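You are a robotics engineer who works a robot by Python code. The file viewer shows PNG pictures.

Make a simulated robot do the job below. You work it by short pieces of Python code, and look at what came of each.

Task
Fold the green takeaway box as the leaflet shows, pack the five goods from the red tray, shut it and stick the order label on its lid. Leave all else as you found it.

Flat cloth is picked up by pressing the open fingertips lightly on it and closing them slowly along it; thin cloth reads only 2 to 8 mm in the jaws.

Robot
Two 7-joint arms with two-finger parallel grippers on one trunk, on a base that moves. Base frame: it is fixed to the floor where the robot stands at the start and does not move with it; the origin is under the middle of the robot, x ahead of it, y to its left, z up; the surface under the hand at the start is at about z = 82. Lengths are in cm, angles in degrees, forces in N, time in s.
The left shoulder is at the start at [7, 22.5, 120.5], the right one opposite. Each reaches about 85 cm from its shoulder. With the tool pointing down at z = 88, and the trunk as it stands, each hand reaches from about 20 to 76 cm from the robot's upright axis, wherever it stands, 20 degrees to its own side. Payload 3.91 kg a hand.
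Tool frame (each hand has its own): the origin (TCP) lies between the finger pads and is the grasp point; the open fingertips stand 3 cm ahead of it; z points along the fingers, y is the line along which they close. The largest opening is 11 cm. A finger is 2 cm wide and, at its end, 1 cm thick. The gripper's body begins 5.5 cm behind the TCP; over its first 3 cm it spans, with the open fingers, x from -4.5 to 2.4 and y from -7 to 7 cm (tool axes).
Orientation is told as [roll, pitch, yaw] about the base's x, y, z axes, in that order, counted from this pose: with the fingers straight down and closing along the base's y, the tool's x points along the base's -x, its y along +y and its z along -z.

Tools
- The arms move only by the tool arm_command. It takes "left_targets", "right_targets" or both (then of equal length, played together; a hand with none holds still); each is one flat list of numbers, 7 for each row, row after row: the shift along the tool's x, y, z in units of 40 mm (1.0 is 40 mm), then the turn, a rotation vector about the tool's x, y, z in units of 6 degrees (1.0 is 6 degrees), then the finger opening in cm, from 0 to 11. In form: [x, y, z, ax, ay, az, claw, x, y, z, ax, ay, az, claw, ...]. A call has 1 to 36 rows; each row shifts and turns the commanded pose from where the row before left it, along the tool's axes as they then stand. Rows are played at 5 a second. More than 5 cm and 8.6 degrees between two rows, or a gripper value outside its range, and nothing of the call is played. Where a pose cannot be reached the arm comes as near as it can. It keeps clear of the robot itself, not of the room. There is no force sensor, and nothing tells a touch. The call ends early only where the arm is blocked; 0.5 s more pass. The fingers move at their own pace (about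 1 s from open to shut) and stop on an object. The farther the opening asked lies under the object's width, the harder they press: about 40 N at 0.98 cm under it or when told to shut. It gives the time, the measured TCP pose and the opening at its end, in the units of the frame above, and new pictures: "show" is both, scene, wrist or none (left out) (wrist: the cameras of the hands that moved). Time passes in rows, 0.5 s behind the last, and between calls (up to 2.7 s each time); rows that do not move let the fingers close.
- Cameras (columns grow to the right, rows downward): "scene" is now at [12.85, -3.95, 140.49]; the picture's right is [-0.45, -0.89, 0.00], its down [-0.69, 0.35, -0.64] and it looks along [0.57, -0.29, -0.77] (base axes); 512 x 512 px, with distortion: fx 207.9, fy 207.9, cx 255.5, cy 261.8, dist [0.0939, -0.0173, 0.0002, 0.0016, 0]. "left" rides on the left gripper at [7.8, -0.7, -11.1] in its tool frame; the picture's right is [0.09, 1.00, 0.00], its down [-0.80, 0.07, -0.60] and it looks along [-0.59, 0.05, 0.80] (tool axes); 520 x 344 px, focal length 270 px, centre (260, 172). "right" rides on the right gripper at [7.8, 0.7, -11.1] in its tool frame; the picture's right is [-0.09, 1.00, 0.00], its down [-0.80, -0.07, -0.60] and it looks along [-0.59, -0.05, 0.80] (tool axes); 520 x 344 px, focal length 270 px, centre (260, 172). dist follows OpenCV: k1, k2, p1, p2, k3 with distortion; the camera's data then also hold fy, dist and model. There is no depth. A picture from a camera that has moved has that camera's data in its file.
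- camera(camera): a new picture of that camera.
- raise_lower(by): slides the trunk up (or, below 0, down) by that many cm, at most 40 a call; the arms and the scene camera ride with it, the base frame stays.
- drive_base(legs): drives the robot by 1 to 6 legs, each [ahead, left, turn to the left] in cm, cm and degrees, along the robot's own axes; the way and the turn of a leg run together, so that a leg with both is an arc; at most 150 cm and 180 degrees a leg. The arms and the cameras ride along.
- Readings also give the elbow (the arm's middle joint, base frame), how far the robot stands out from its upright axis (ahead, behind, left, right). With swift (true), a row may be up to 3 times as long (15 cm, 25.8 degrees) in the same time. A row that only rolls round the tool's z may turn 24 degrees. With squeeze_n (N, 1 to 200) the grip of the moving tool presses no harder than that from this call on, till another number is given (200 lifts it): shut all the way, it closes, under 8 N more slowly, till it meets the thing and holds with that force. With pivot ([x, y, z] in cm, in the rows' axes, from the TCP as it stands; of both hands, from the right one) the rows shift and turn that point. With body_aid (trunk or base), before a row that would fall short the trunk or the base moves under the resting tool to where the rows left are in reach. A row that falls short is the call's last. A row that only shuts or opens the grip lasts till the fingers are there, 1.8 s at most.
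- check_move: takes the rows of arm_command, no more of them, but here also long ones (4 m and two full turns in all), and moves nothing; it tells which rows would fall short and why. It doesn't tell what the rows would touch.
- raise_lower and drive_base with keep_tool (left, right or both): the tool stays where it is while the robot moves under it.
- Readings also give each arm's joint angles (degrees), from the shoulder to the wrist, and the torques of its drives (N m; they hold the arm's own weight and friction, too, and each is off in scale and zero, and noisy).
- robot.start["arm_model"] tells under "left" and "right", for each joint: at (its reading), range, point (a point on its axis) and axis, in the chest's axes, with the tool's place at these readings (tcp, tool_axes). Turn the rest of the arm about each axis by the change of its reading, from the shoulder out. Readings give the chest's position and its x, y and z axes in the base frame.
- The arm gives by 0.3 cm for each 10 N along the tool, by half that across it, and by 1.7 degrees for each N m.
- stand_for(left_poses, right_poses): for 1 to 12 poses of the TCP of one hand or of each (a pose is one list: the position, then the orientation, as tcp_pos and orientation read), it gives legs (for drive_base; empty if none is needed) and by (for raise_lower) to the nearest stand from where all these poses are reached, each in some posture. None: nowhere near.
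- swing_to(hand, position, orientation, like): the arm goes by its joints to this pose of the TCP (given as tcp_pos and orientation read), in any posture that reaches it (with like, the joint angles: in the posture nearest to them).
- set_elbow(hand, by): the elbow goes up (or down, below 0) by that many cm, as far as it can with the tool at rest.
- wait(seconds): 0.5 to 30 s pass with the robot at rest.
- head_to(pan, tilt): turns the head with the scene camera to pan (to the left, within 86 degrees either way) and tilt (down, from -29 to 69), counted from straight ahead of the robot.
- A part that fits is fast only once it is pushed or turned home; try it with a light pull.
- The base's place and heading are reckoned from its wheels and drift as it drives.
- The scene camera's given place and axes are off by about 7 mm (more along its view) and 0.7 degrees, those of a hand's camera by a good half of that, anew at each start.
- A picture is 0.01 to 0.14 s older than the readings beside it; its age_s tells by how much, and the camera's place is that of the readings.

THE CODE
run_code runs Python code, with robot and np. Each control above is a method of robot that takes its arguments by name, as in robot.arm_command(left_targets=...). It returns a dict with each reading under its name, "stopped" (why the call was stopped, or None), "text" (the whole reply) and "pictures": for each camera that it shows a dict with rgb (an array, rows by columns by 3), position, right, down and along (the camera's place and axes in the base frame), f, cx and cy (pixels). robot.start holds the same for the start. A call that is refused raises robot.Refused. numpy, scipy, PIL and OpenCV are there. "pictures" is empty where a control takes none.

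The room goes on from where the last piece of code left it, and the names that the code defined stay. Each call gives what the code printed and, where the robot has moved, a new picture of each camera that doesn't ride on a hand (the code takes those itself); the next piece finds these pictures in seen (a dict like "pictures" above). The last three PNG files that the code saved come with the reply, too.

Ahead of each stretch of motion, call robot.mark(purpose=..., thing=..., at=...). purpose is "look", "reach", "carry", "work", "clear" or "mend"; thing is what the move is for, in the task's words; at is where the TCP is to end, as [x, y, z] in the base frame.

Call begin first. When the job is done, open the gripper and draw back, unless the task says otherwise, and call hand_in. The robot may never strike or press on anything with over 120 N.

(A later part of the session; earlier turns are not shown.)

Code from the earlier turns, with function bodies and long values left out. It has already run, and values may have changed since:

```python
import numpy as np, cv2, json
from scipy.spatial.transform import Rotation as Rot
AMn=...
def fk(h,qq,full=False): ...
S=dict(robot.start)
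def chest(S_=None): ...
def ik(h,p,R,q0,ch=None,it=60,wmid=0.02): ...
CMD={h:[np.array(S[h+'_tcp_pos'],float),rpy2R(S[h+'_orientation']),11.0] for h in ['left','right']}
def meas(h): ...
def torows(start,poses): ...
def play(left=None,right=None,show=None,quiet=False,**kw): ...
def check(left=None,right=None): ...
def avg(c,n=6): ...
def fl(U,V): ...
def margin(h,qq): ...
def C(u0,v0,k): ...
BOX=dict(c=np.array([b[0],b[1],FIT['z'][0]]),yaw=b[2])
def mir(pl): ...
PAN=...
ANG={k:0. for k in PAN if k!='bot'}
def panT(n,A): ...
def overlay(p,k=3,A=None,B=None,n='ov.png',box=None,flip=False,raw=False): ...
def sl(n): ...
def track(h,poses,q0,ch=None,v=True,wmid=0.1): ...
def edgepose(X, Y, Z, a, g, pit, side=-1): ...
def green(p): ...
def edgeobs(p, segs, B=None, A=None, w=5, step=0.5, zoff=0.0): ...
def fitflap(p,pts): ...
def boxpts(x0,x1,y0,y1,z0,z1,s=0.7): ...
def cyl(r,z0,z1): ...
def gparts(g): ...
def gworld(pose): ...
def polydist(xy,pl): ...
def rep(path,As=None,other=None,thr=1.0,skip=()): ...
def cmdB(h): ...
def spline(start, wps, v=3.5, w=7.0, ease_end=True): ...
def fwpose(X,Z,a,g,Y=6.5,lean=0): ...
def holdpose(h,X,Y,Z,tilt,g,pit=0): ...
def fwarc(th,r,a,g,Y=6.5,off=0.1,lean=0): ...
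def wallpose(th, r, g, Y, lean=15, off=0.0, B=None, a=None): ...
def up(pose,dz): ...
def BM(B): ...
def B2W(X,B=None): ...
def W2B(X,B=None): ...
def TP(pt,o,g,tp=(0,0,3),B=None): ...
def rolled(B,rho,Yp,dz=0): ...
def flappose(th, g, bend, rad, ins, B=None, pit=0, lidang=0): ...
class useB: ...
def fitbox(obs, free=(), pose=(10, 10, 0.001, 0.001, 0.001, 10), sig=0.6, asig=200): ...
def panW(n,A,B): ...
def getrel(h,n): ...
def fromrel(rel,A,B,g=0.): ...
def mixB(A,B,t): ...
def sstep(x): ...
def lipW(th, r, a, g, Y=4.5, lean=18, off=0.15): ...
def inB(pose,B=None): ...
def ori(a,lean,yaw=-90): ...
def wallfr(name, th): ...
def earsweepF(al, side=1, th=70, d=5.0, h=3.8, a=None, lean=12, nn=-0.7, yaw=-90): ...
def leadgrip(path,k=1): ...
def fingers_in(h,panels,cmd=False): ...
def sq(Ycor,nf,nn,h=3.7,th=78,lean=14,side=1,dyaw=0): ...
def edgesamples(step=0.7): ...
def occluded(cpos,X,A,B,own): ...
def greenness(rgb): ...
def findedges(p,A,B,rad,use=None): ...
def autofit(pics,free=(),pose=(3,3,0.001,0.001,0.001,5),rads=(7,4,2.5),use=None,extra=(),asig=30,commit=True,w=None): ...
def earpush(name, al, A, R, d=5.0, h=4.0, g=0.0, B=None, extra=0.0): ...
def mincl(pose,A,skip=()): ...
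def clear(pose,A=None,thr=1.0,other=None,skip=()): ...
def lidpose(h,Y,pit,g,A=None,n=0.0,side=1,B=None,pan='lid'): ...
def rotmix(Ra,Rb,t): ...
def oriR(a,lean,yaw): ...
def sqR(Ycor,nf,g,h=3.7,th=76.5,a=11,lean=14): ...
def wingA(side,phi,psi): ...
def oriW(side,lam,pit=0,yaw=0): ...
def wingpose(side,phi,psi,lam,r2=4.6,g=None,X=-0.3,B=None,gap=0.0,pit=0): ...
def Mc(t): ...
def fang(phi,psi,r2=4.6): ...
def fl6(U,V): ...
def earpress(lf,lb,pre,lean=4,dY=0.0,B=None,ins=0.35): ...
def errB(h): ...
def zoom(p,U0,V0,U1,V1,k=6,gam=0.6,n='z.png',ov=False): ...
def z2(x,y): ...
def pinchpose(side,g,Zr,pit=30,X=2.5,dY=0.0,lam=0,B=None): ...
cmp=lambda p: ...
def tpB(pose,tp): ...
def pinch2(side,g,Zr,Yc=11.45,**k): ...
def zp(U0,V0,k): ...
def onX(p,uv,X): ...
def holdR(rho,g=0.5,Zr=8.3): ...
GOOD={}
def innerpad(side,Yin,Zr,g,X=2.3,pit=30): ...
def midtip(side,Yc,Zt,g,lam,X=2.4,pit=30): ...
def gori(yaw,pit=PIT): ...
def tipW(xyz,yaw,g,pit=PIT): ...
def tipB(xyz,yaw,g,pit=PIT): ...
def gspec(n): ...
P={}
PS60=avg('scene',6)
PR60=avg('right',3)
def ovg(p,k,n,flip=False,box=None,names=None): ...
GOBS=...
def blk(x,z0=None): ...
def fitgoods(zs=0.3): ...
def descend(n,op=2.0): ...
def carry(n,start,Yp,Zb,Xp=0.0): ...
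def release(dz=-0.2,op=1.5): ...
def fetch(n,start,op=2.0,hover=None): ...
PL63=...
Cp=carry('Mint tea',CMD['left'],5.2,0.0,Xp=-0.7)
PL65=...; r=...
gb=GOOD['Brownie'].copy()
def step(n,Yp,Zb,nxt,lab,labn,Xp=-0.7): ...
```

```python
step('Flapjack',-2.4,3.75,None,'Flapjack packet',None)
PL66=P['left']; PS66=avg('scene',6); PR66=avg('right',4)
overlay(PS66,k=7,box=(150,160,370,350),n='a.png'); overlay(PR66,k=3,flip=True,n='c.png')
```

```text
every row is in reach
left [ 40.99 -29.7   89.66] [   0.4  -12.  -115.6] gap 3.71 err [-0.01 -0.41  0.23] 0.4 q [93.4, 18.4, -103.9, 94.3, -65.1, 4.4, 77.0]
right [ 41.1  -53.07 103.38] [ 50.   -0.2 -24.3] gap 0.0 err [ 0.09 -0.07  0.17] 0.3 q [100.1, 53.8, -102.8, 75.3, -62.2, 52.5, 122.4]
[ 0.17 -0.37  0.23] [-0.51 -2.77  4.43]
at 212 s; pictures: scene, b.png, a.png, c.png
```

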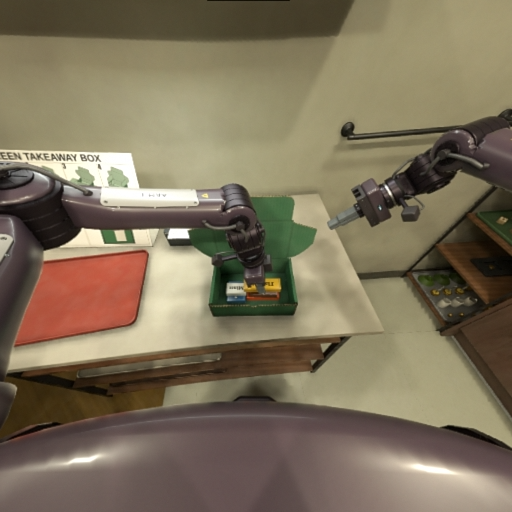

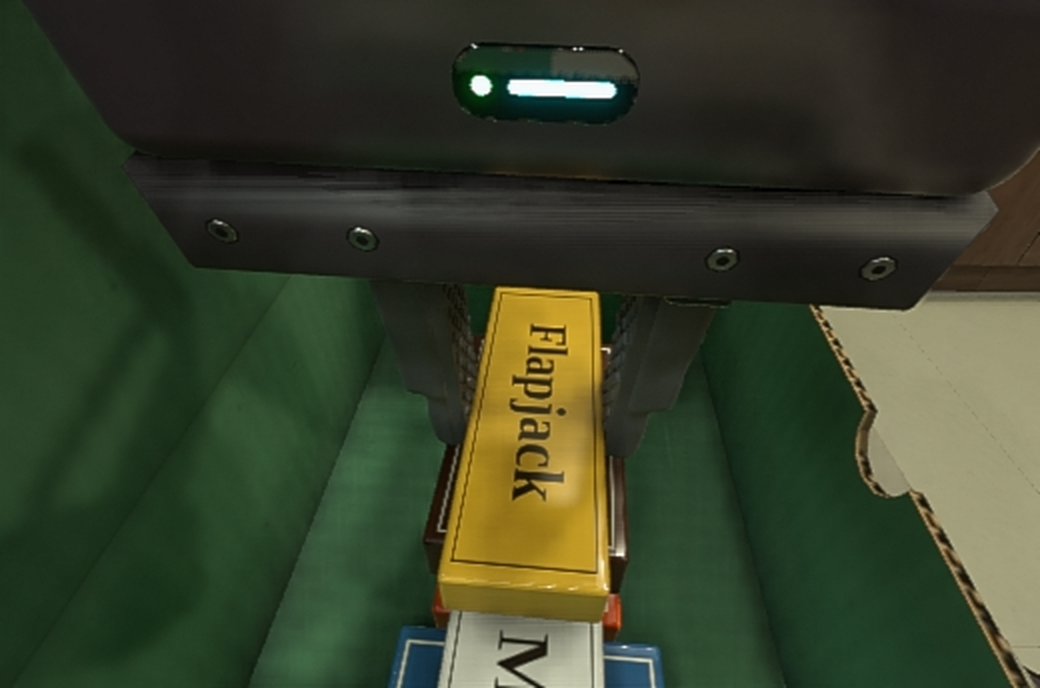

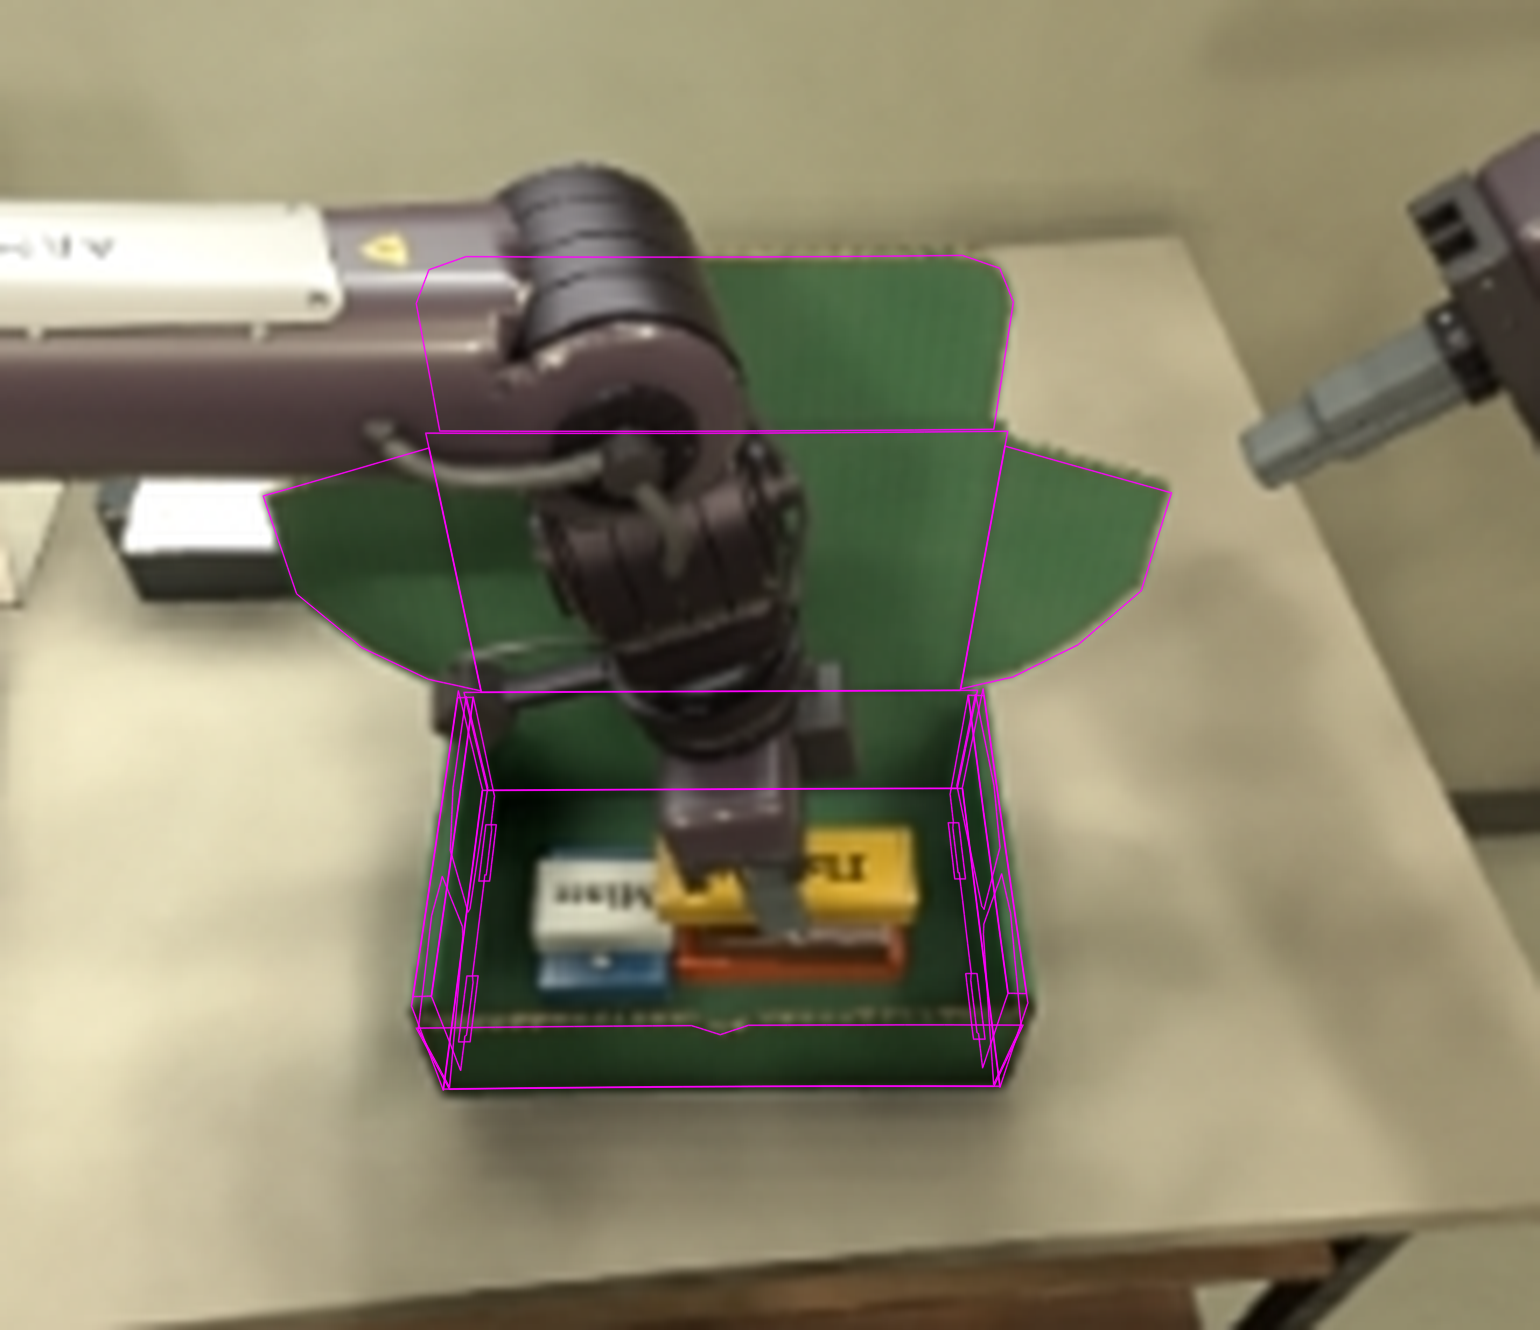

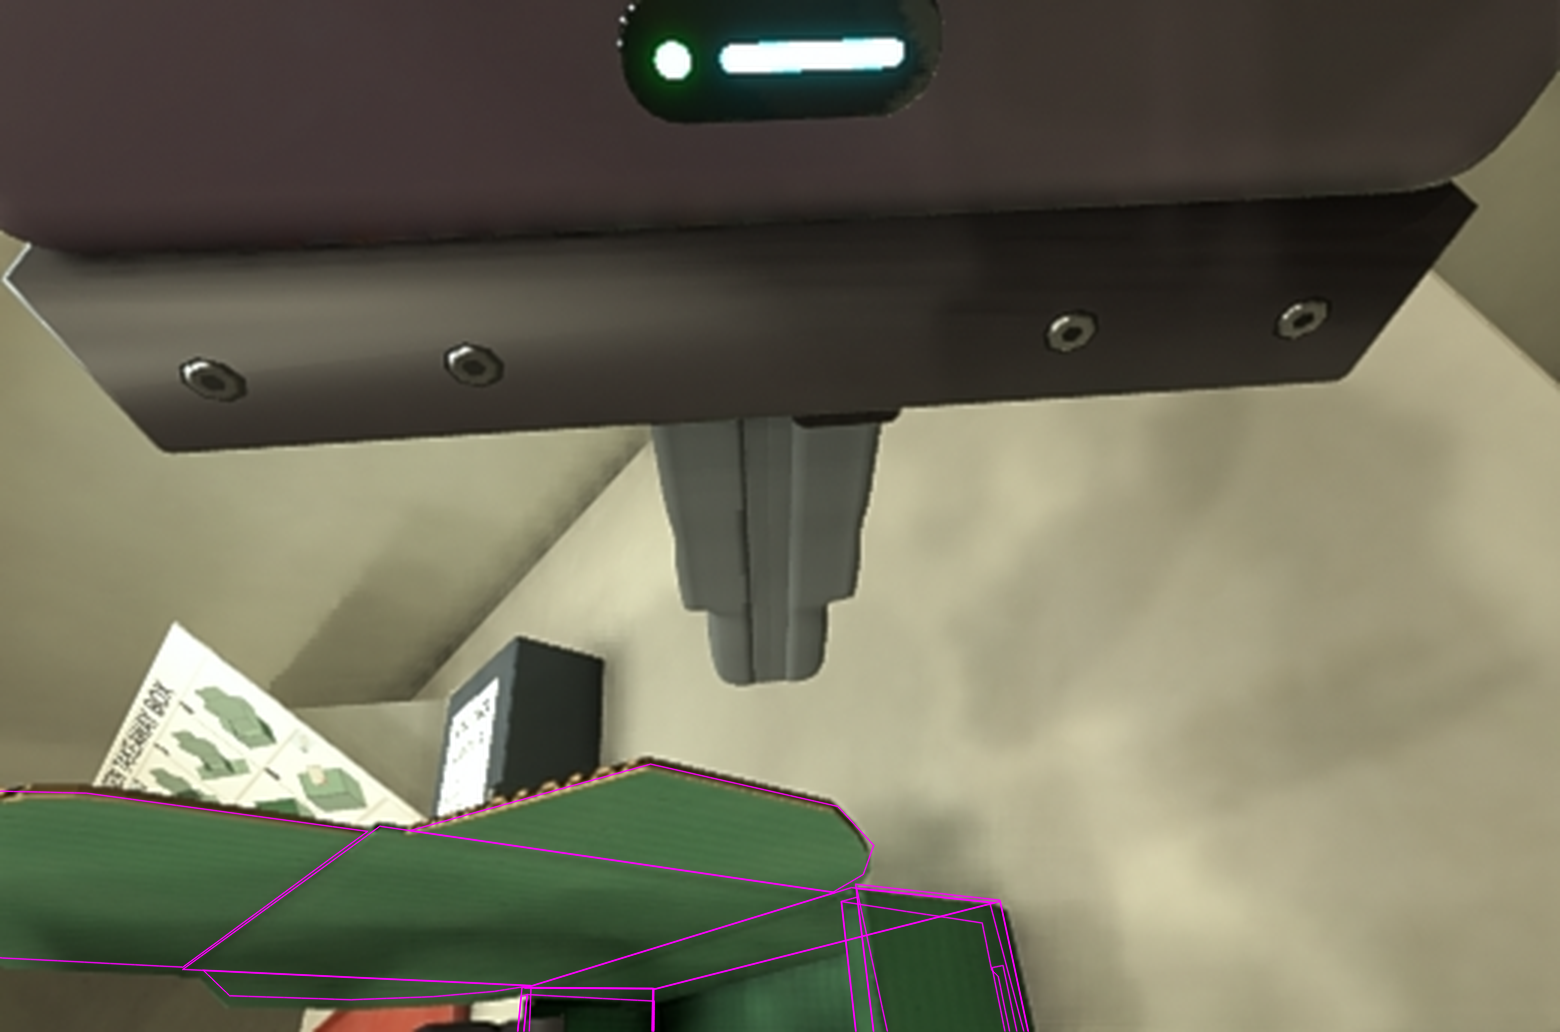

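```python
ANG.update(fw=87,bw=89.5,lid=-1.0)
autofit([PS66,PR66,PS60,PR60],free=['bw','lid'],asig=2,pose=(1,1,0.02,0.05,0.05,2),rads=(3,2.5),use=[n for n in PAN if n not in('fw','eFL','eFR')])
BOX.update(roll=0.,pitch=0.); BOX['c'][2]=82.25; print(BOX,ANG['bw'],ANG['lid'])
def lidA(th): return th+90-ANG['bw']
def flappush(side,beta,th,u0=10.0,d0=5.2,off=0.0,lam=50):
    n='dL' if side>0 else 'dR'; A=dict(ANG,lid=lidA(th)); A[n]=beta; Rp,tp=panT(n,A); R=oriW(side,lam)
    cen=Rp@np.array([15.4+u0,side*(10.78+d0),-0.1])+tp; no=-Rp[:,2]
    # front corner of the upper fingertip sticks; past 90 deg the rear corner bears
    c0=R@np.array([0.9,-side*0.8,2.95]); cs_=[R@np.array([sx*0.9,-side*0.8,2.95]) for sx in(1,-1)]
    sh=max((c0-c)@no for c in cs_)
    return TP(cen+no*(0.11+sh+off),R,0,(0.9,-side*0.8,2.95))
FS=[(0,0),(8,2),(22,4),(38,5),(54,5),(70,4),(84,3),(94,3),(102,3)]
RA=spline(CMD['right'],[flappush(-1,0,-2,d0=5.6,off=0.9)],v=2.8)
RB=[flappush(-1,*x) for x in FS]
for p,(be,th) in zip(RB,FS): print(be,tpB(p,(0,0,3.05)).round(2),clear(p,dict(ANG,lid=lidA(th),dR=be),1.0,CMD['left']))
print([clear(p,None,0.5) for p in RA])
RD=[flappush(-1,102,th) for th in (8,16,25,34,42,46)]
for p,th in zip(RD,(8,16,25,34,42,46)): print(th,tpB(p,(0,0,3.05)).round(2),clear(p,dict(ANG,lid=lidA(th),dR=102,dL=102),1.0))
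check(right=RA+RB+RD)
```

```text
shift [-0.09 -0.02  0.03 -0.08 -0.    0.07] sd [0.04 0.04 0.04 0.13 0.05 0.13] {'bw': (90.3, 0.4), 'lid': (-2.2, 0.6)} med res 0.46 {'s:dL': 21, 's:dR': 27, 's:bot': 23, 's:oL': 7, 's:oR': 6, 's:sR': 22, 's:sL': 22, 's:lid': 8, 's:tuck': 43, 'r:dL': 7, 'r:dR': 17, 'r:eBR': 3, 'r:bot': 5, 'r:bw': 1, 'r:oR': 16, 'r:sL': 1, 'r:lid': 7, 'r:tuck': 2, 'r:iL': 1}
{'yaw': np.float64(-25.55254104769695), 'roll': 0.0, 'c': array([ 42.31, -27.98,  82.25]), 'pitch': 0.0} 90.25049174720783 -2.1820266564963253
0 [  8.68 -16.42  16.92] ['f+/dR -0.1', 'f-/dR -0.1']
8 [  7.6  -16.38  16.9 ] ['f+/dR -0.1', 'f-/dR -0.1']
22 [  6.03 -16.08  16.77] ['f+/dR -0.1', 'f-/dR 0.0']
38 [  4.59 -15.38  16.61] ['f+/dR -0.0', 'f-/dR 0.2']
54 [  3.57 -14.36  16.52] ['f+/dR -0.0', 'f-/dR 0.3']
70 [  3.03 -13.1   16.56] ['f+/dR -0.0', 'f-/dR 0.4']
84 [  2.89 -11.87  16.64] ['f+/dR -0.1', 'f-/dR 0.4']
94 [  2.85 -11.09  16.64] ['f+/dR -0.1', 'f-/dR 0.4']
102 [  2.86 -10.61  16.64] ['f+/dR -0.1', 'f-/dR 0.4']
[[], [], []]
8 [  2.04 -10.61  16.1 ] ['f+/dR -0.1', 'f-/dR 0.4']
16 [  0.83 -10.6   15.11] ['f+/dR -0.1', 'f-/dR 0.5']
25 [ -0.35 -10.58  13.8 ] ['f+/dR -0.1', 'f-/dR 0.5']
34 [ -1.31 -10.55  12.32] ['f+/dR -0.1', 'f-/dR 0.5']
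42 [ -1.96 -10.52  10.9 ] ['f+/dR -0.1', 'f-/dR 0.5']
46 [ -2.21 -10.5   10.16] ['f+/dR -0.1', 'f-/dR 0.5']
every row is in reach
at 212 s; pictures: scene
```

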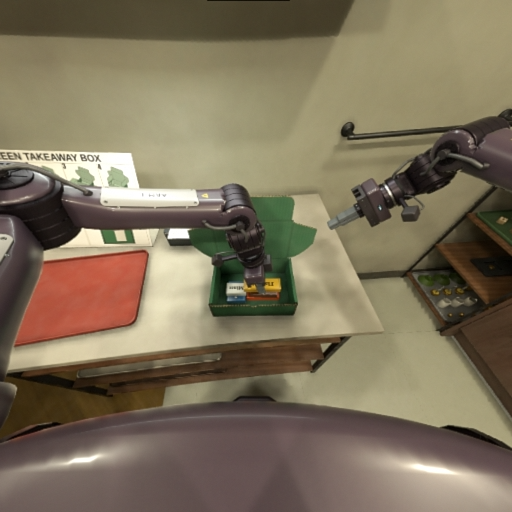

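```python
Rl=release(-0.1,1.4); up=[[Rl[-1][0]+np.array([0,0,dz]),Rl[-1][1],Rl[-1][2]] for dz in (0,0,1.0,2.5,3.5)]
robot.mark(purpose='clear',thing='Flapjack packet',at=[float(x) for x in up[-1][0]])
RA=spline(CMD['right'],[flappush(-1,0,-2,d0=7.2,off=1.0,u0=10.8),flappush(-1,0,-2,d0=5.3,off=0.6)],v=2.0)
play(left=Rl,quiet=True)
robot.mark(purpose='work',thing="lid's right flap of the green takeaway box (fold in)",at=[float(x) for x in RB[-1][0]])
r=play(left=up[2:],right=RA+RB[1:]); print(errB('right'))
ANG.update(lid=lidA(3),dR=102)
PS67=avg('scene',6); PR67=avg('right',4); PL67=avg('left',3)
overlay(PS67,k=7,box=(150,160,370,350),n='a.png'); overlay(PR67,k=3,flip=True,n='b.png'); overlay(PL67,k=2,flip=True,n='c.png')
```

```text
left [ 41.01 -29.35  92.62] [   0.3  -12.  -115.7] gap 5.12 err [ 0.01 -0.06 -0.21] 0.3 q [95.9, 19.8, -101.4, 96.5, -68.1, 6.4, 78.2]
right [ 39.43 -40.91 100.71] [ 50.    0.1 -25.6] gap 0.0 err [ 0.13 -0.01 -0.14] 0.1 q [87.4, 60.2, -89.8, 102.0, -50.8, 33.7, 142.3]
[ 0.12  0.04 -0.14]
at 216 s; pictures: scene, a.png, b.png, c.png
```

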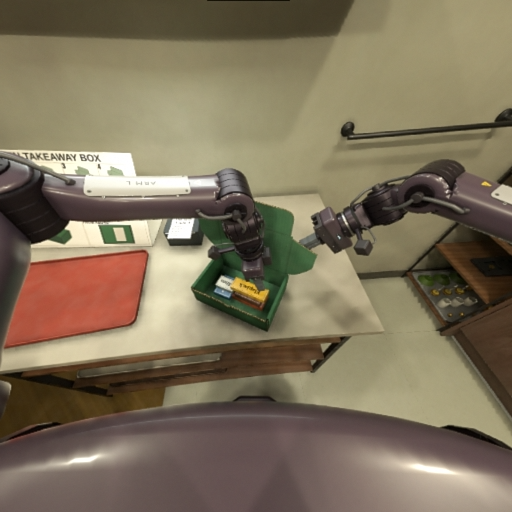

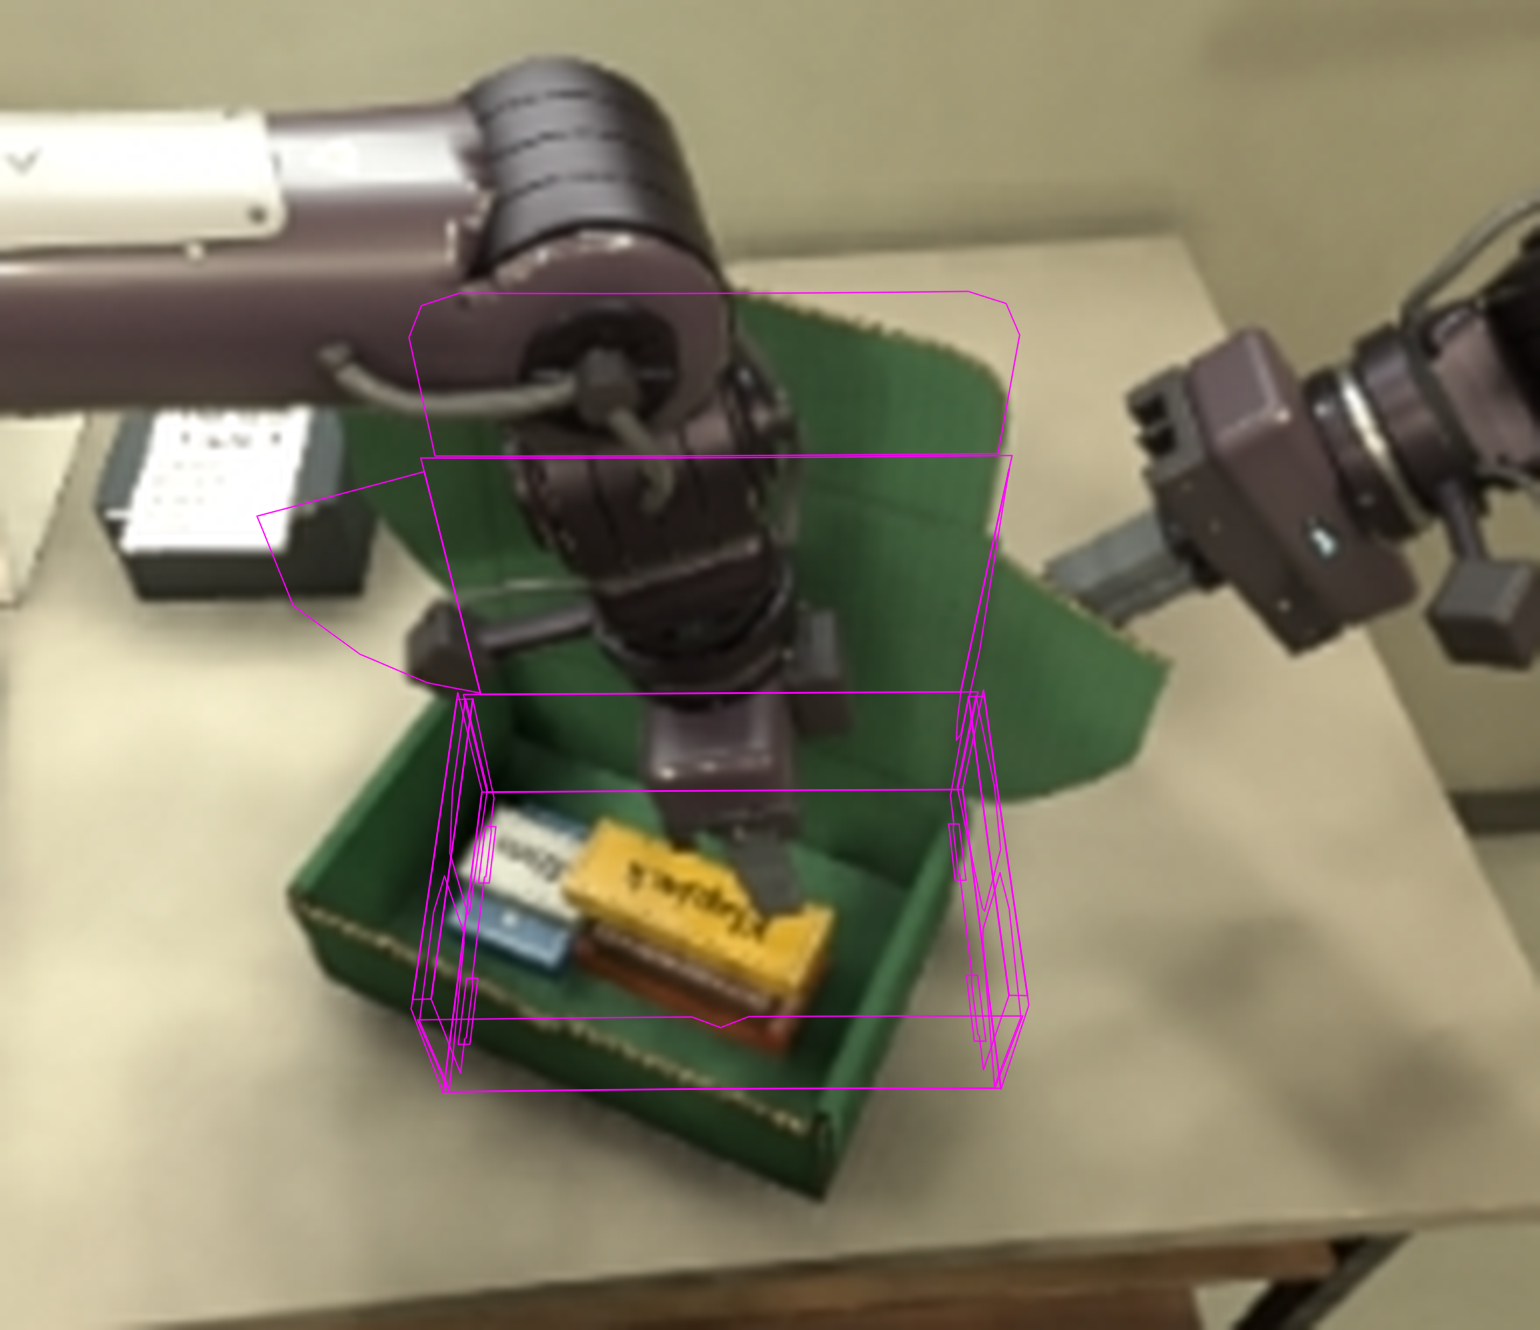

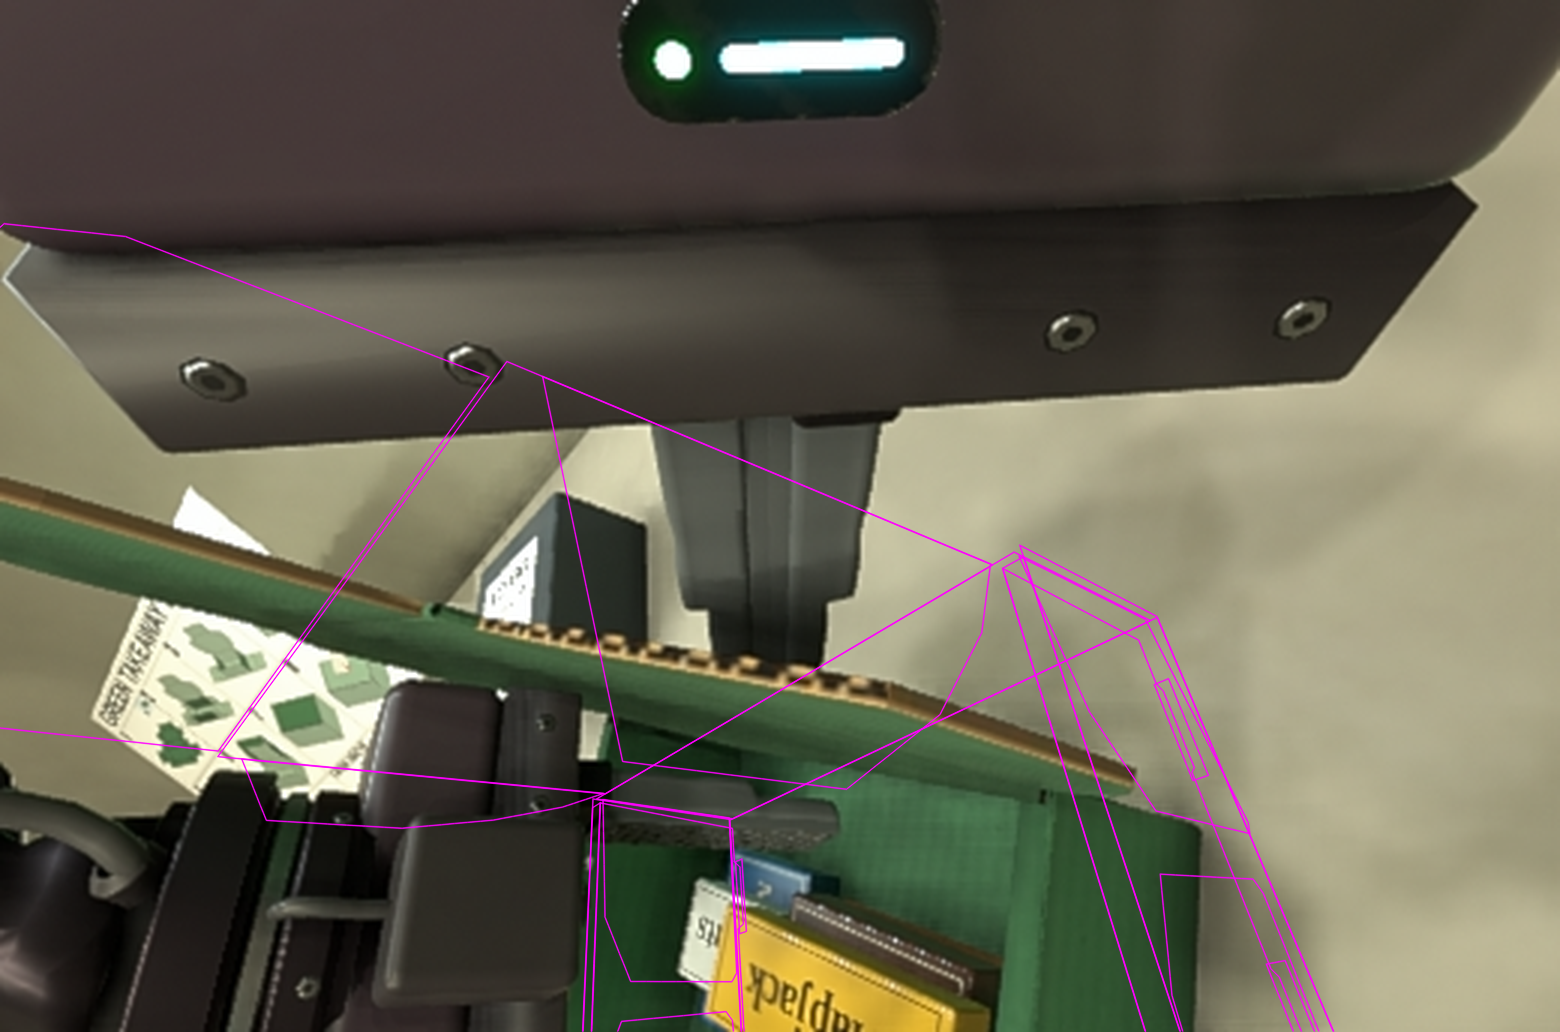

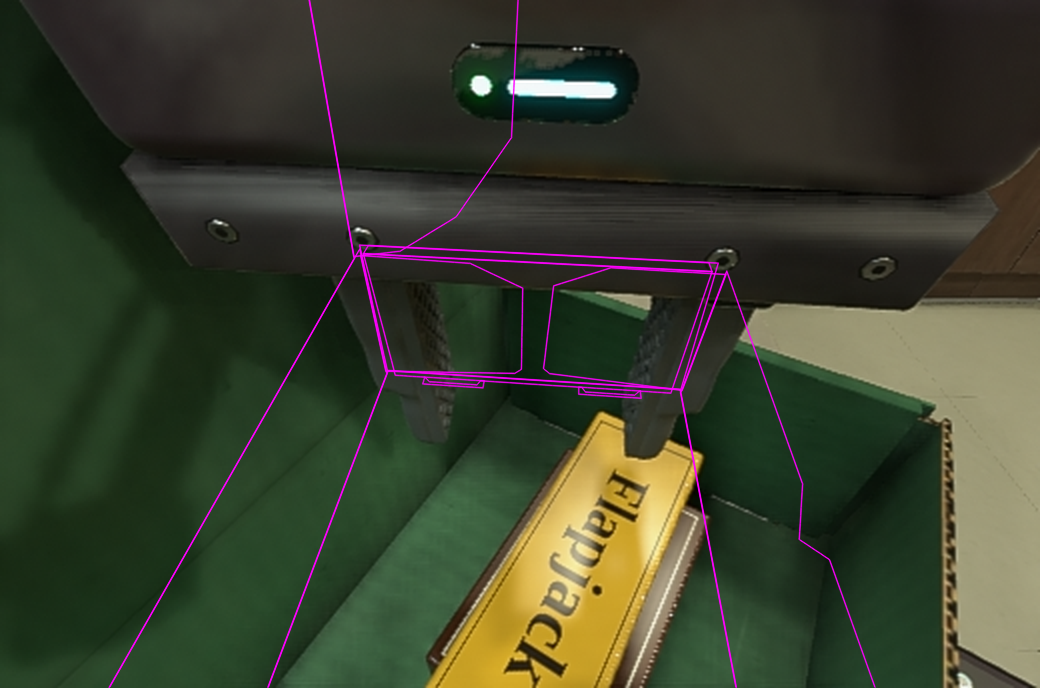

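```python
c7=C(150,160,7)
B_old=dict(yaw=BOX['yaw'],roll=0.,pitch=0.,c=BOX['c'].copy())
ANG.update(dR=10,lid=lidA(2),fw=87); BOX['yaw']-=27; BOX['c']=B2W([-0.5,2.5,0],B_old)
obs=[(PS67,'bot',(-7.7,-11.8),c7(823,1200)),(PS67,'bot',(-7.7,11.8),c7(326,975)),(PS67,'oL',(-7.74,19.54),c7(287,890)),(PS67,'oR',(-7.74,-19.54),c7(830,1112)),(PS67,'dR',(27.05,-17.5),c7(1172,663)),(PS67,'lid',(30.15,-10.78),c7(992,530)),
     (PR67,'lid',(30.15,-10.78),fl(432,608)),(PR67,'dR',(27.05,-17.5),fl(890,692)),(PR67,'oR',(7.74,-19.54),fl(1043,795)),(PR67,'bot',(7.7,-11.8),fl(1200,826)),(PL67,'oR',(-7.74,-19.54),fl(943*1.5,423*1.5))]
fitbox(obs,free=('dR','lid'),pose=(10,10,0.001,0.001,0.001,20))
autofit([PS67,PR67,PL67],free=['lid','dR','tuck'],asig=5,pose=(1,1,0.02,0.05,0.05,2),rads=(3,2.5),extra=obs)
BOX.update(roll=0.,pitch=0.); BOX['c'][2]=82.25; print(BOX,W2B(BOX['c'],B_old))
overlay(PS67,k=7,box=(150,160,370,350),n='a.png'); overlay(PR67,k=3,flip=True,n='b.png'); overlay(PL67,k=2,flip=True,n='c.png')
print(tpB(meas('right'),(0,0,3.05)),tpB(meas('left'),(0,0,3.05)),clear(CMD['left'],None,2.5),clear(CMD['right'],None,2.5))
```

```text
shift [-0.64  1.01  0.   -0.   -0.    1.06] {'dR': (0.5, 0.3), 'lid': (-3.2, 0.2)} res [2.  0.5 0.8 3.3 1.7 2.5 3.8 0.4 0.3 3.4 2.6]
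shift [ 0.11 -0.3   0.19 -0.11  0.02  0.42] sd [0.03 0.03 0.03 0.1  0.06 0.14] {'lid': (-2.2, 0.2), 'dR': (1.3, 0.3), 'tuck': (3.5, 0.7)} med res 0.52 {'s:dL': 7, 's:dR': 25, 's:bot': 17, 's:fw': 7, 's:bw': 4, 's:eFR': 1, 's:oL': 16, 's:eFL': 5, 's:sR': 7, 's:sL': 15, 's:lid': 3, 's:iL': 16, 's:tuck': 20, 'r:dL': 4, 'r:dR': 9, 'r:eBR': 1, 'r:bot': 3, 'r:oL': 3, 'r:oR': 9, 'r:sL': 3, 'r:lid': 8, 'r:iL': 3, 'r:tuck': 10, 'l:fw': 10, 'l:eFR': 1, 'l:oR': 11, 'l:sR': 10, 'l:lid': 1}
{'yaw': np.float64(-51.06416035139809), 'roll': 0.0, 'c': array([ 43.18, -24.67,  82.25]), 'pitch': 0.0} [-0.64  3.37  0.  ]
[  9.27 -11.02  16.5 ] [ 2.57 -5.2   7.39] ['f+/bw 1.5', 'f+/lid 1.3', 'body/lid -0.1', 'wrist/lid 2.4', 'body/tuck 0.2', 'wrist/tuck 2.3'] ['f+/lid 0.1', 'f-/lid 0.7', 'f+/dR -0.1', 'f-/dR 0.2']
at 216 s; pictures: a.png, b.png, c.png
```

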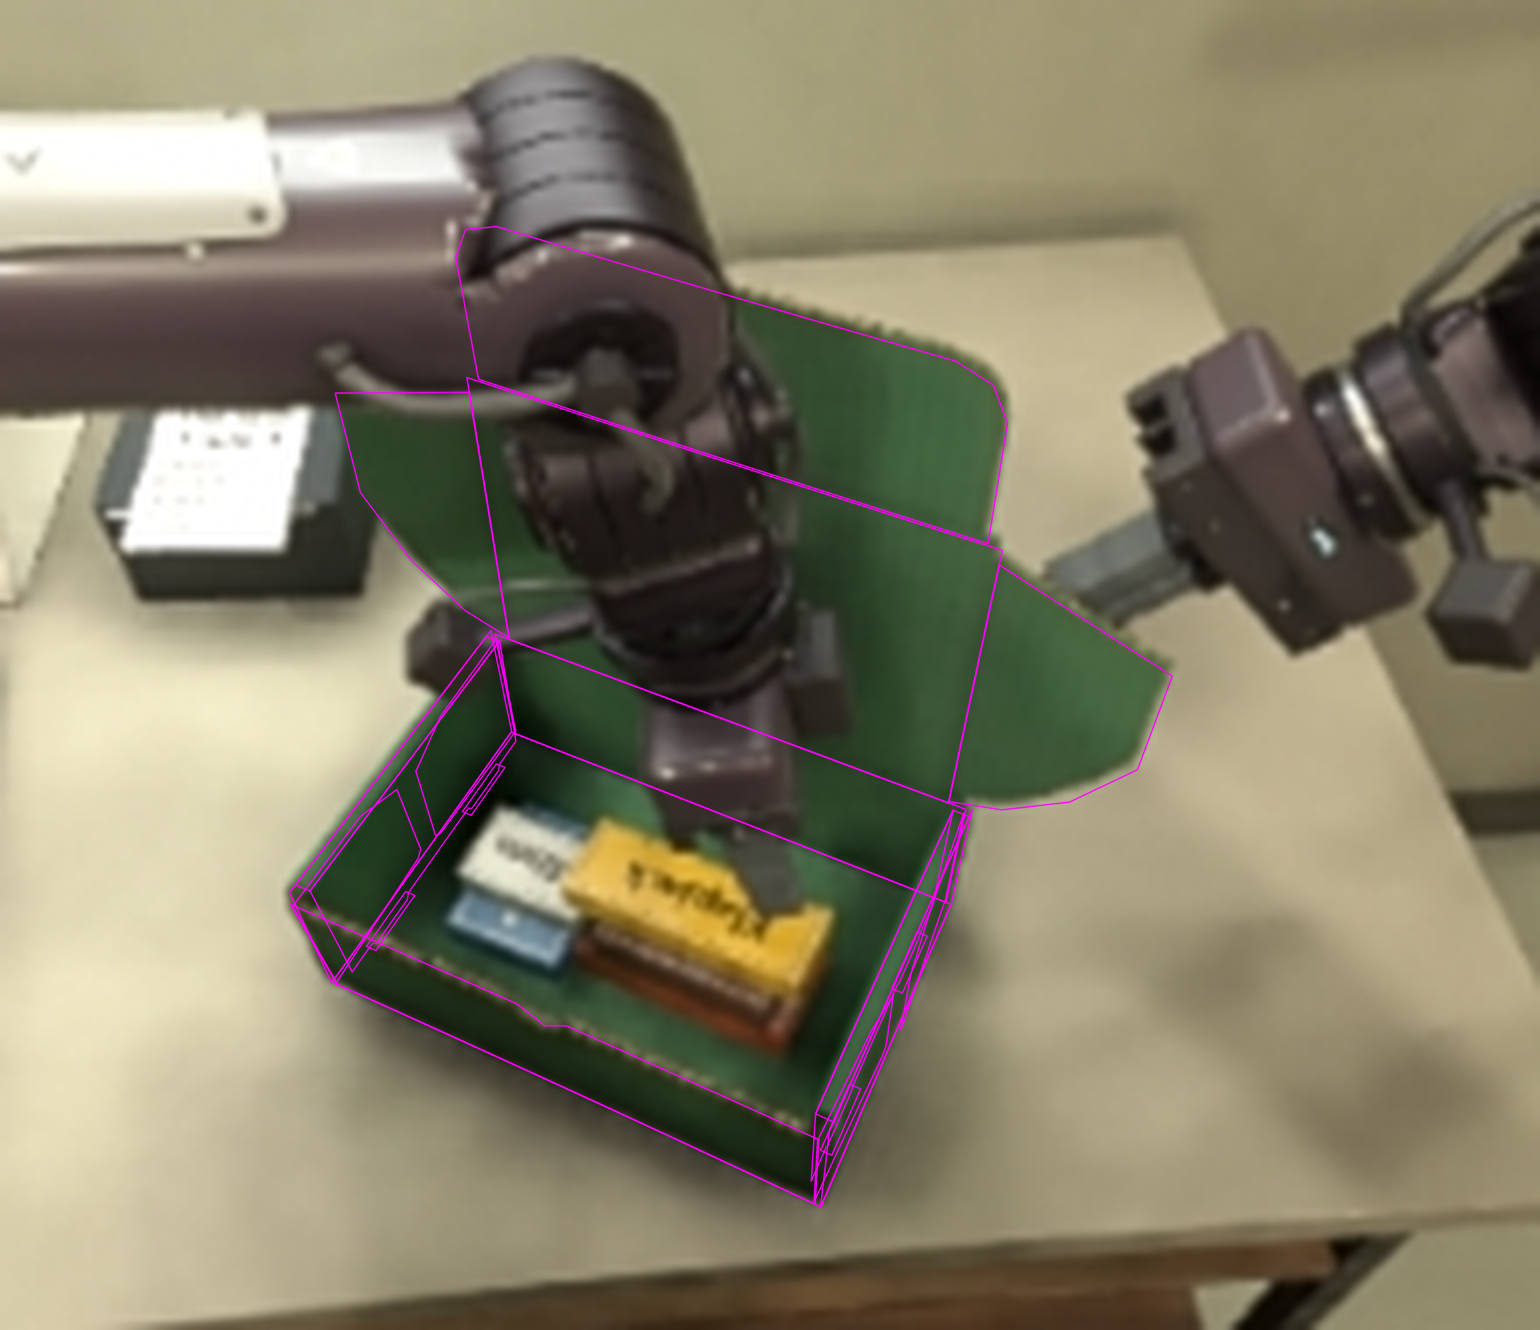

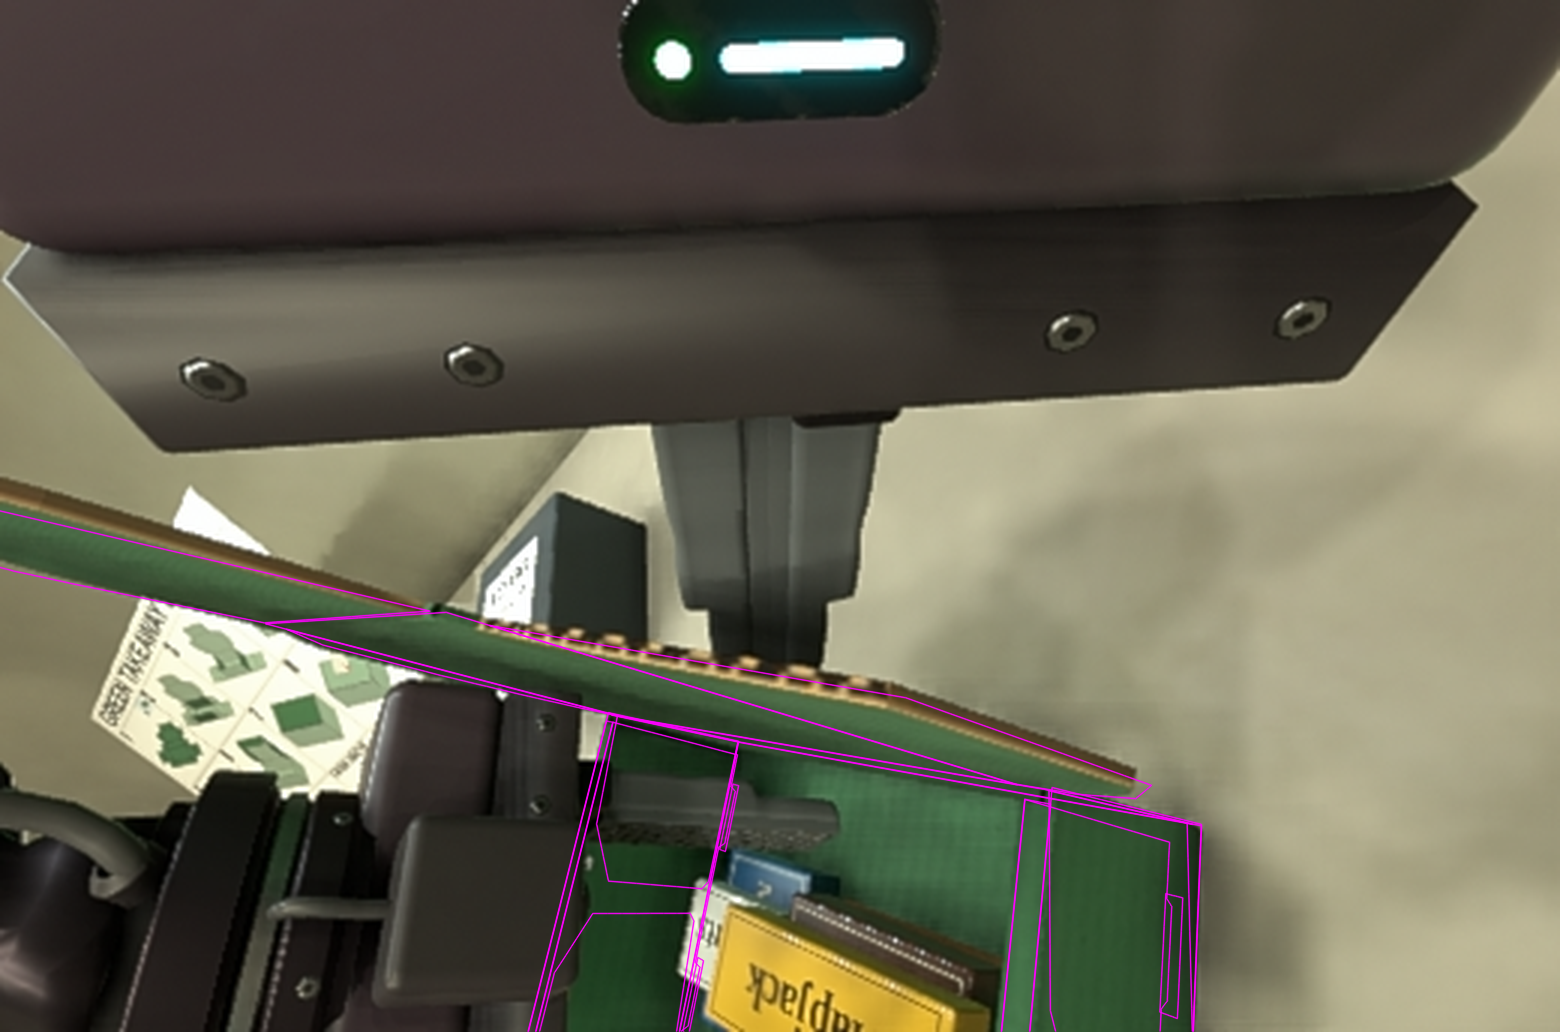

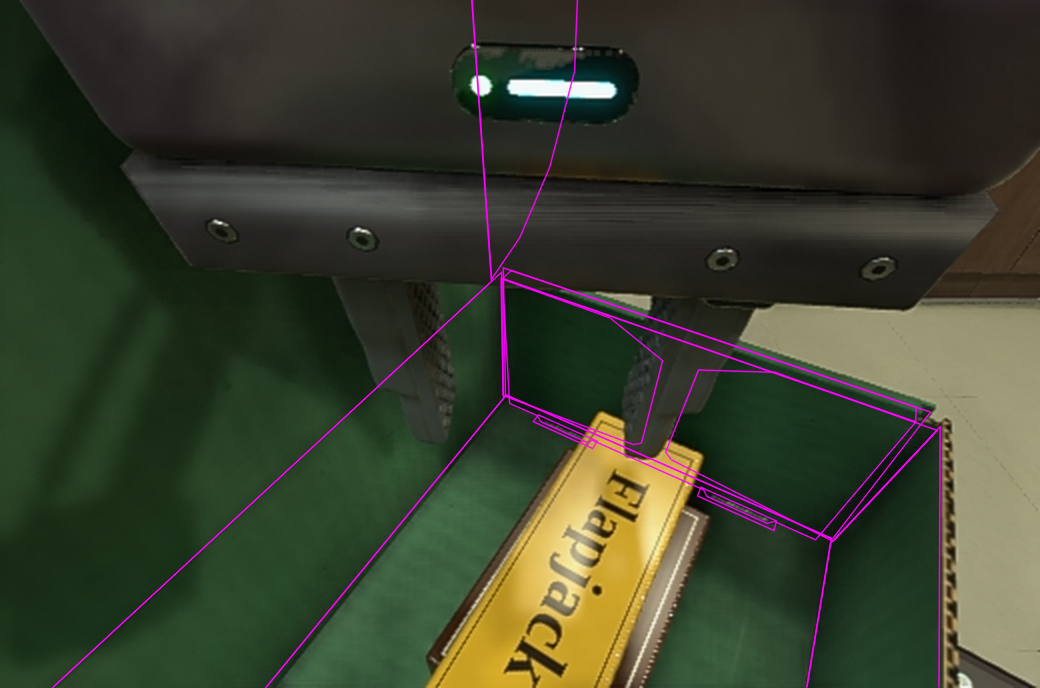

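```python
ANG.update(dR=0.5,dL=0,tuck=1,fw=87); 
def flapgrip(side,beta,th,g=0.0,u0=10.2,d0=4.0,a=16,B=None,back=0.0,flip=False,n=0.0):
    nm='dL' if side>0 else 'dR'; A=dict(ANG,lid=lidA(th)); A[nm]=beta; Rp,tp=panT(nm,A)
    u=Rp[:,0]; e=side*Rp[:,1]; ar=np.radians(a); z=-(np.cos(ar)*u+np.sin(ar)*e); x=(np.cos(ar)*e-np.sin(ar)*u)*(-1 if flip else 1)
    return TP(Rp@np.array([15.4+u0,side*(10.78+d0),-0.1+n])+tp-z*back,np.c_[x,np.cross(z,x),z],g,(0,0,3.05),B)
th0=ANG['bw']+ANG['lid']-90; print(th0)
B_a=dict(yaw=BOX['yaw'],roll=0.,pitch=0.,c=BOX['c'].copy())
B_b=dict(yaw=-26.,roll=0.,pitch=0.,c=B2W([3.5,0.8,0],B_old))
def Bmix(t): return dict(yaw=B_a['yaw']+(B_b['yaw']-B_a['yaw'])*t,roll=0.,pitch=0.,c=B_a['c']+(B_b['c']-B_a['c'])*t)
SCH=[(0,th0,0),(0,th0,0.3),(15,th0,0.6),(35,0,0.9),(60,0,1),(80,2,1),(97,4,1),(97,18,1),(97,32,1),(97,46,1)]
for h,side in (('left',1),('right',-1)):
    ps=[flapgrip(side,be,th,B=Bmix(t)) for be,th,t in SCH]
    track(h,ps,S[h+'_joint angles'])
    for p,(be,th,t) in zip(ps,SCH):
        with useB(Bmix(t)): c=clear(p,dict(ANG,lid=lidA(th),dL=be,dR=be),1.5,flapgrip(-side,be,th),('dL','dR'))
        if c: print(be,th,c)
    print(robot.check_move(**{h+'_targets':torows(CMD[h],ps)})['text'])
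print(AMn['left']['rng'])
```

```text
-1.9749766008319227
0 [ 114   15 -129   57  -72   53   17] 0.0 0.0 m 12
1 [ 114   19 -125   61  -72   48   25] 0.0 0.0 m 12
2 [ 113   32 -115   76  -71   33   52] 0.0 0.0 m 13
3 [ 112   41 -107   93  -70   18   87] 0.0 0.0 m 14
4 [ 112   41 -105  101  -72    8  122] 0.0 0.0 m 12
5 [ 112   37 -105  105  -75    1  148] 0.0 0.0 m 9
6 [ 113   32 -105  105  -78   -2  170] 0.0 0.0 m 2
7 [ 95  41 -89 120 -84 -28 172] 0.7 3.4 m 0
8 [ 74  45 -80 130 -84 -57 172] 0.9 4.5 m 0
9 [ 60  46 -83 133 -65 -87 157] 0.0 0.0 m 11
left hand would fall short: row 8, 9, 10 (row 8: joint 5, 7 at its end (1 is at the shoulder); short by 2.0 cm and 8.0 degrees; another posture of the arm reaches the last pose; with body_aid the robot looks for a place from which the rows are in reach)
0 [ 115   48 -106  112  -70   18   92] 0.0 0.0 m 14
1 [ 114   44 -109  101  -69   23   78] 0.0 0.0 m 15
2 [ 114   41 -109   97  -69   21   84] 0.0 0.0 m 15
3 [ 113   40 -107   97  -69   15   98] 0.0 0.0 m 15
4 [ 112   37 -105  100  -71    8  124] 0.0 0.0 m 13
5 [ 112   33 -105  103  -75    2  151] 0.0 0.0 m 9
6 [ 112   27 -104  103  -79   -2  172] 0.0 0.0 m 0
7 [ 94  37 -88 117 -84 -28 172] 0.9 4.8 m 0
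8 [ 74  41 -80 128 -84 -58 172] 1.1 6.0 m 0
9 [ 53  41 -77 130 -64 -90 151] 0.0 0.0 m 14
right hand would fall short: row 8, 9, 10 (row 8: joint 5, 7 at its end (1 is at the shoulder); short by 2.8 cm and 11.0 degrees; another posture of the arm reaches the last pose; with body_aid the robot looks for a place from which the rows are in reach)
[[ -66.  170.]
 [ -23.  147.]
 [-147.  147.]
 [   2.  144.]
 [ -84.   84.]
 [-115.  115.]
 [-172.  172.]]
at 216 s; pictures: scene
```

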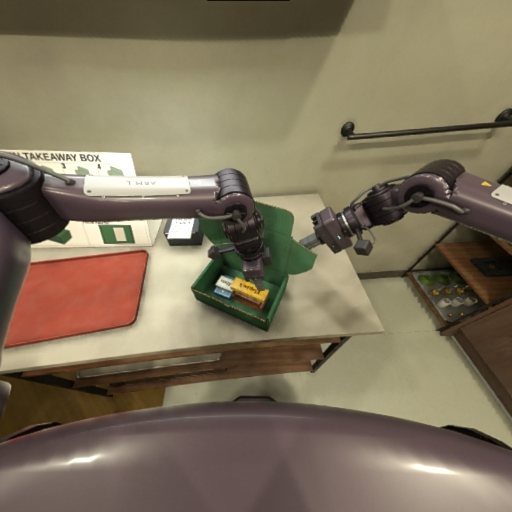

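```python
def ikfix(h,p,R,q0,j,val,ch=None,it=25):
    c,A=ch or chest(); pl=A.T@(np.array(p)-c); Rl=A.T@R; qq=np.array(q0,float); qq[j]=val; fr=np.arange(7)!=j
    for k in range(it):
        pp,RR,ps,axs=fk(h,qq,True); e=np.r_[pl-pp,20*Rot.from_matrix(Rl@RR.T).as_rotvec()]
        if np.linalg.norm(e)<0.02: break
        J=np.vstack([np.cross(axs,pp-ps).T,20*axs.T])*fr; dq=np.degrees(J.T@np.linalg.solve(J@J.T+0.3*np.eye(6),e)); qq+=dq*min(1,20/max(1e-9,np.abs(dq).max()))
    return qq,np.linalg.norm(e),c+A@ps[3]
def manifold(h,pose,q0,ch=None,vals=range(110,-1,-10)):
    qq=ik(h,pose[0],pose[1],q0,ch)[0]; out=[]
    for v in vals:
        q2,e,el=ikfix(h,pose[0],pose[1],qq,0,v,ch)
        if e<0.1: qq=q2; out.append((v,margin(h,q2),q2,el))
    return out
c0,A0=chest()
for dz in (0,12):
  ch=(c0+np.array([0,0,dz]),A0); print('trunk',dz)
  q=np.array(S['right_joint angles'],float)
  for be,th,t in [SCH[i] for i in (0,2,4,6,7,8,9)]:
    p=flapgrip(-1,be,th,B=Bmix(t)); m=manifold('right',p,q,ch); q=m[len(m)//2][2] if m else q
    print(be,round(th),[(v,int(mg)) for v,mg,_,_ in m])
```

```text
trunk 0
0 -2 [(110, 10), (100, 3), (90, -4), (80, -11), (70, -21), (60, -35)]
15 -2 [(110, 11), (100, 2), (90, -5), (80, -14), (70, -26), (60, -55)]
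60 0 [(110, 10), (100, 2), (90, -6), (80, -15), (70, -26), (60, -53)]
97 4 [(110, 0), (100, -5), (90, -14), (80, -24), (70, -37), (60, -65), (50, -130)]
97 18 [(110, -12), (100, -10), (90, -10), (80, -19), (70, -29), (60, -44), (50, -73), (40, -114), (30, -145), (20, -174)]
97 32 [(110, -30), (100, -28), (90, -26), (80, -25), (70, -30), (60, -44), (50, -69), (40, -106), (30, -134), (20, -154), (10, -170), (0, -185)]
97 46 [(110, -47), (100, -14), (90, 11), (80, 10), (70, 11), (60, 12), (50, 13), (40, -4), (30, -18), (20, -31), (10, -44), (0, -63)]
trunk 12
0 -2 [(110, 22), (100, 25), (90, 17), (80, 11), (70, 4), (60, -3), (50, -12), (40, -27)]
15 -2 [(110, 19), (100, 25), (90, 16), (80, 8), (70, 0), (60, -7), (50, -20)]
60 0 [(110, 20), (100, 24), (90, 16), (80, 8), (70, 1), (60, -6), (50, -17)]
97 4 [(110, -4), (100, 1), (90, 5), (80, 0), (70, -7), (60, -16), (50, -29)]
97 18 [(110, -16), (100, -9), (90, -4), (80, 0), (70, 3), (60, -2), (50, -8), (40, -17)]
97 32 [(110, -39), (100, -27), (90, -15), (80, -4), (70, 9), (60, 25), (50, 23), (40, 23), (30, 25), (20, 23), (10, 19), (0, 20)]
97 46 [(80, -19), (60, -55), (50, -48), (40, -42), (30, -44), (20, -50), (10, -57), (0, -69)]
at 216 s; pictures: none, as the robot has not moved
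```

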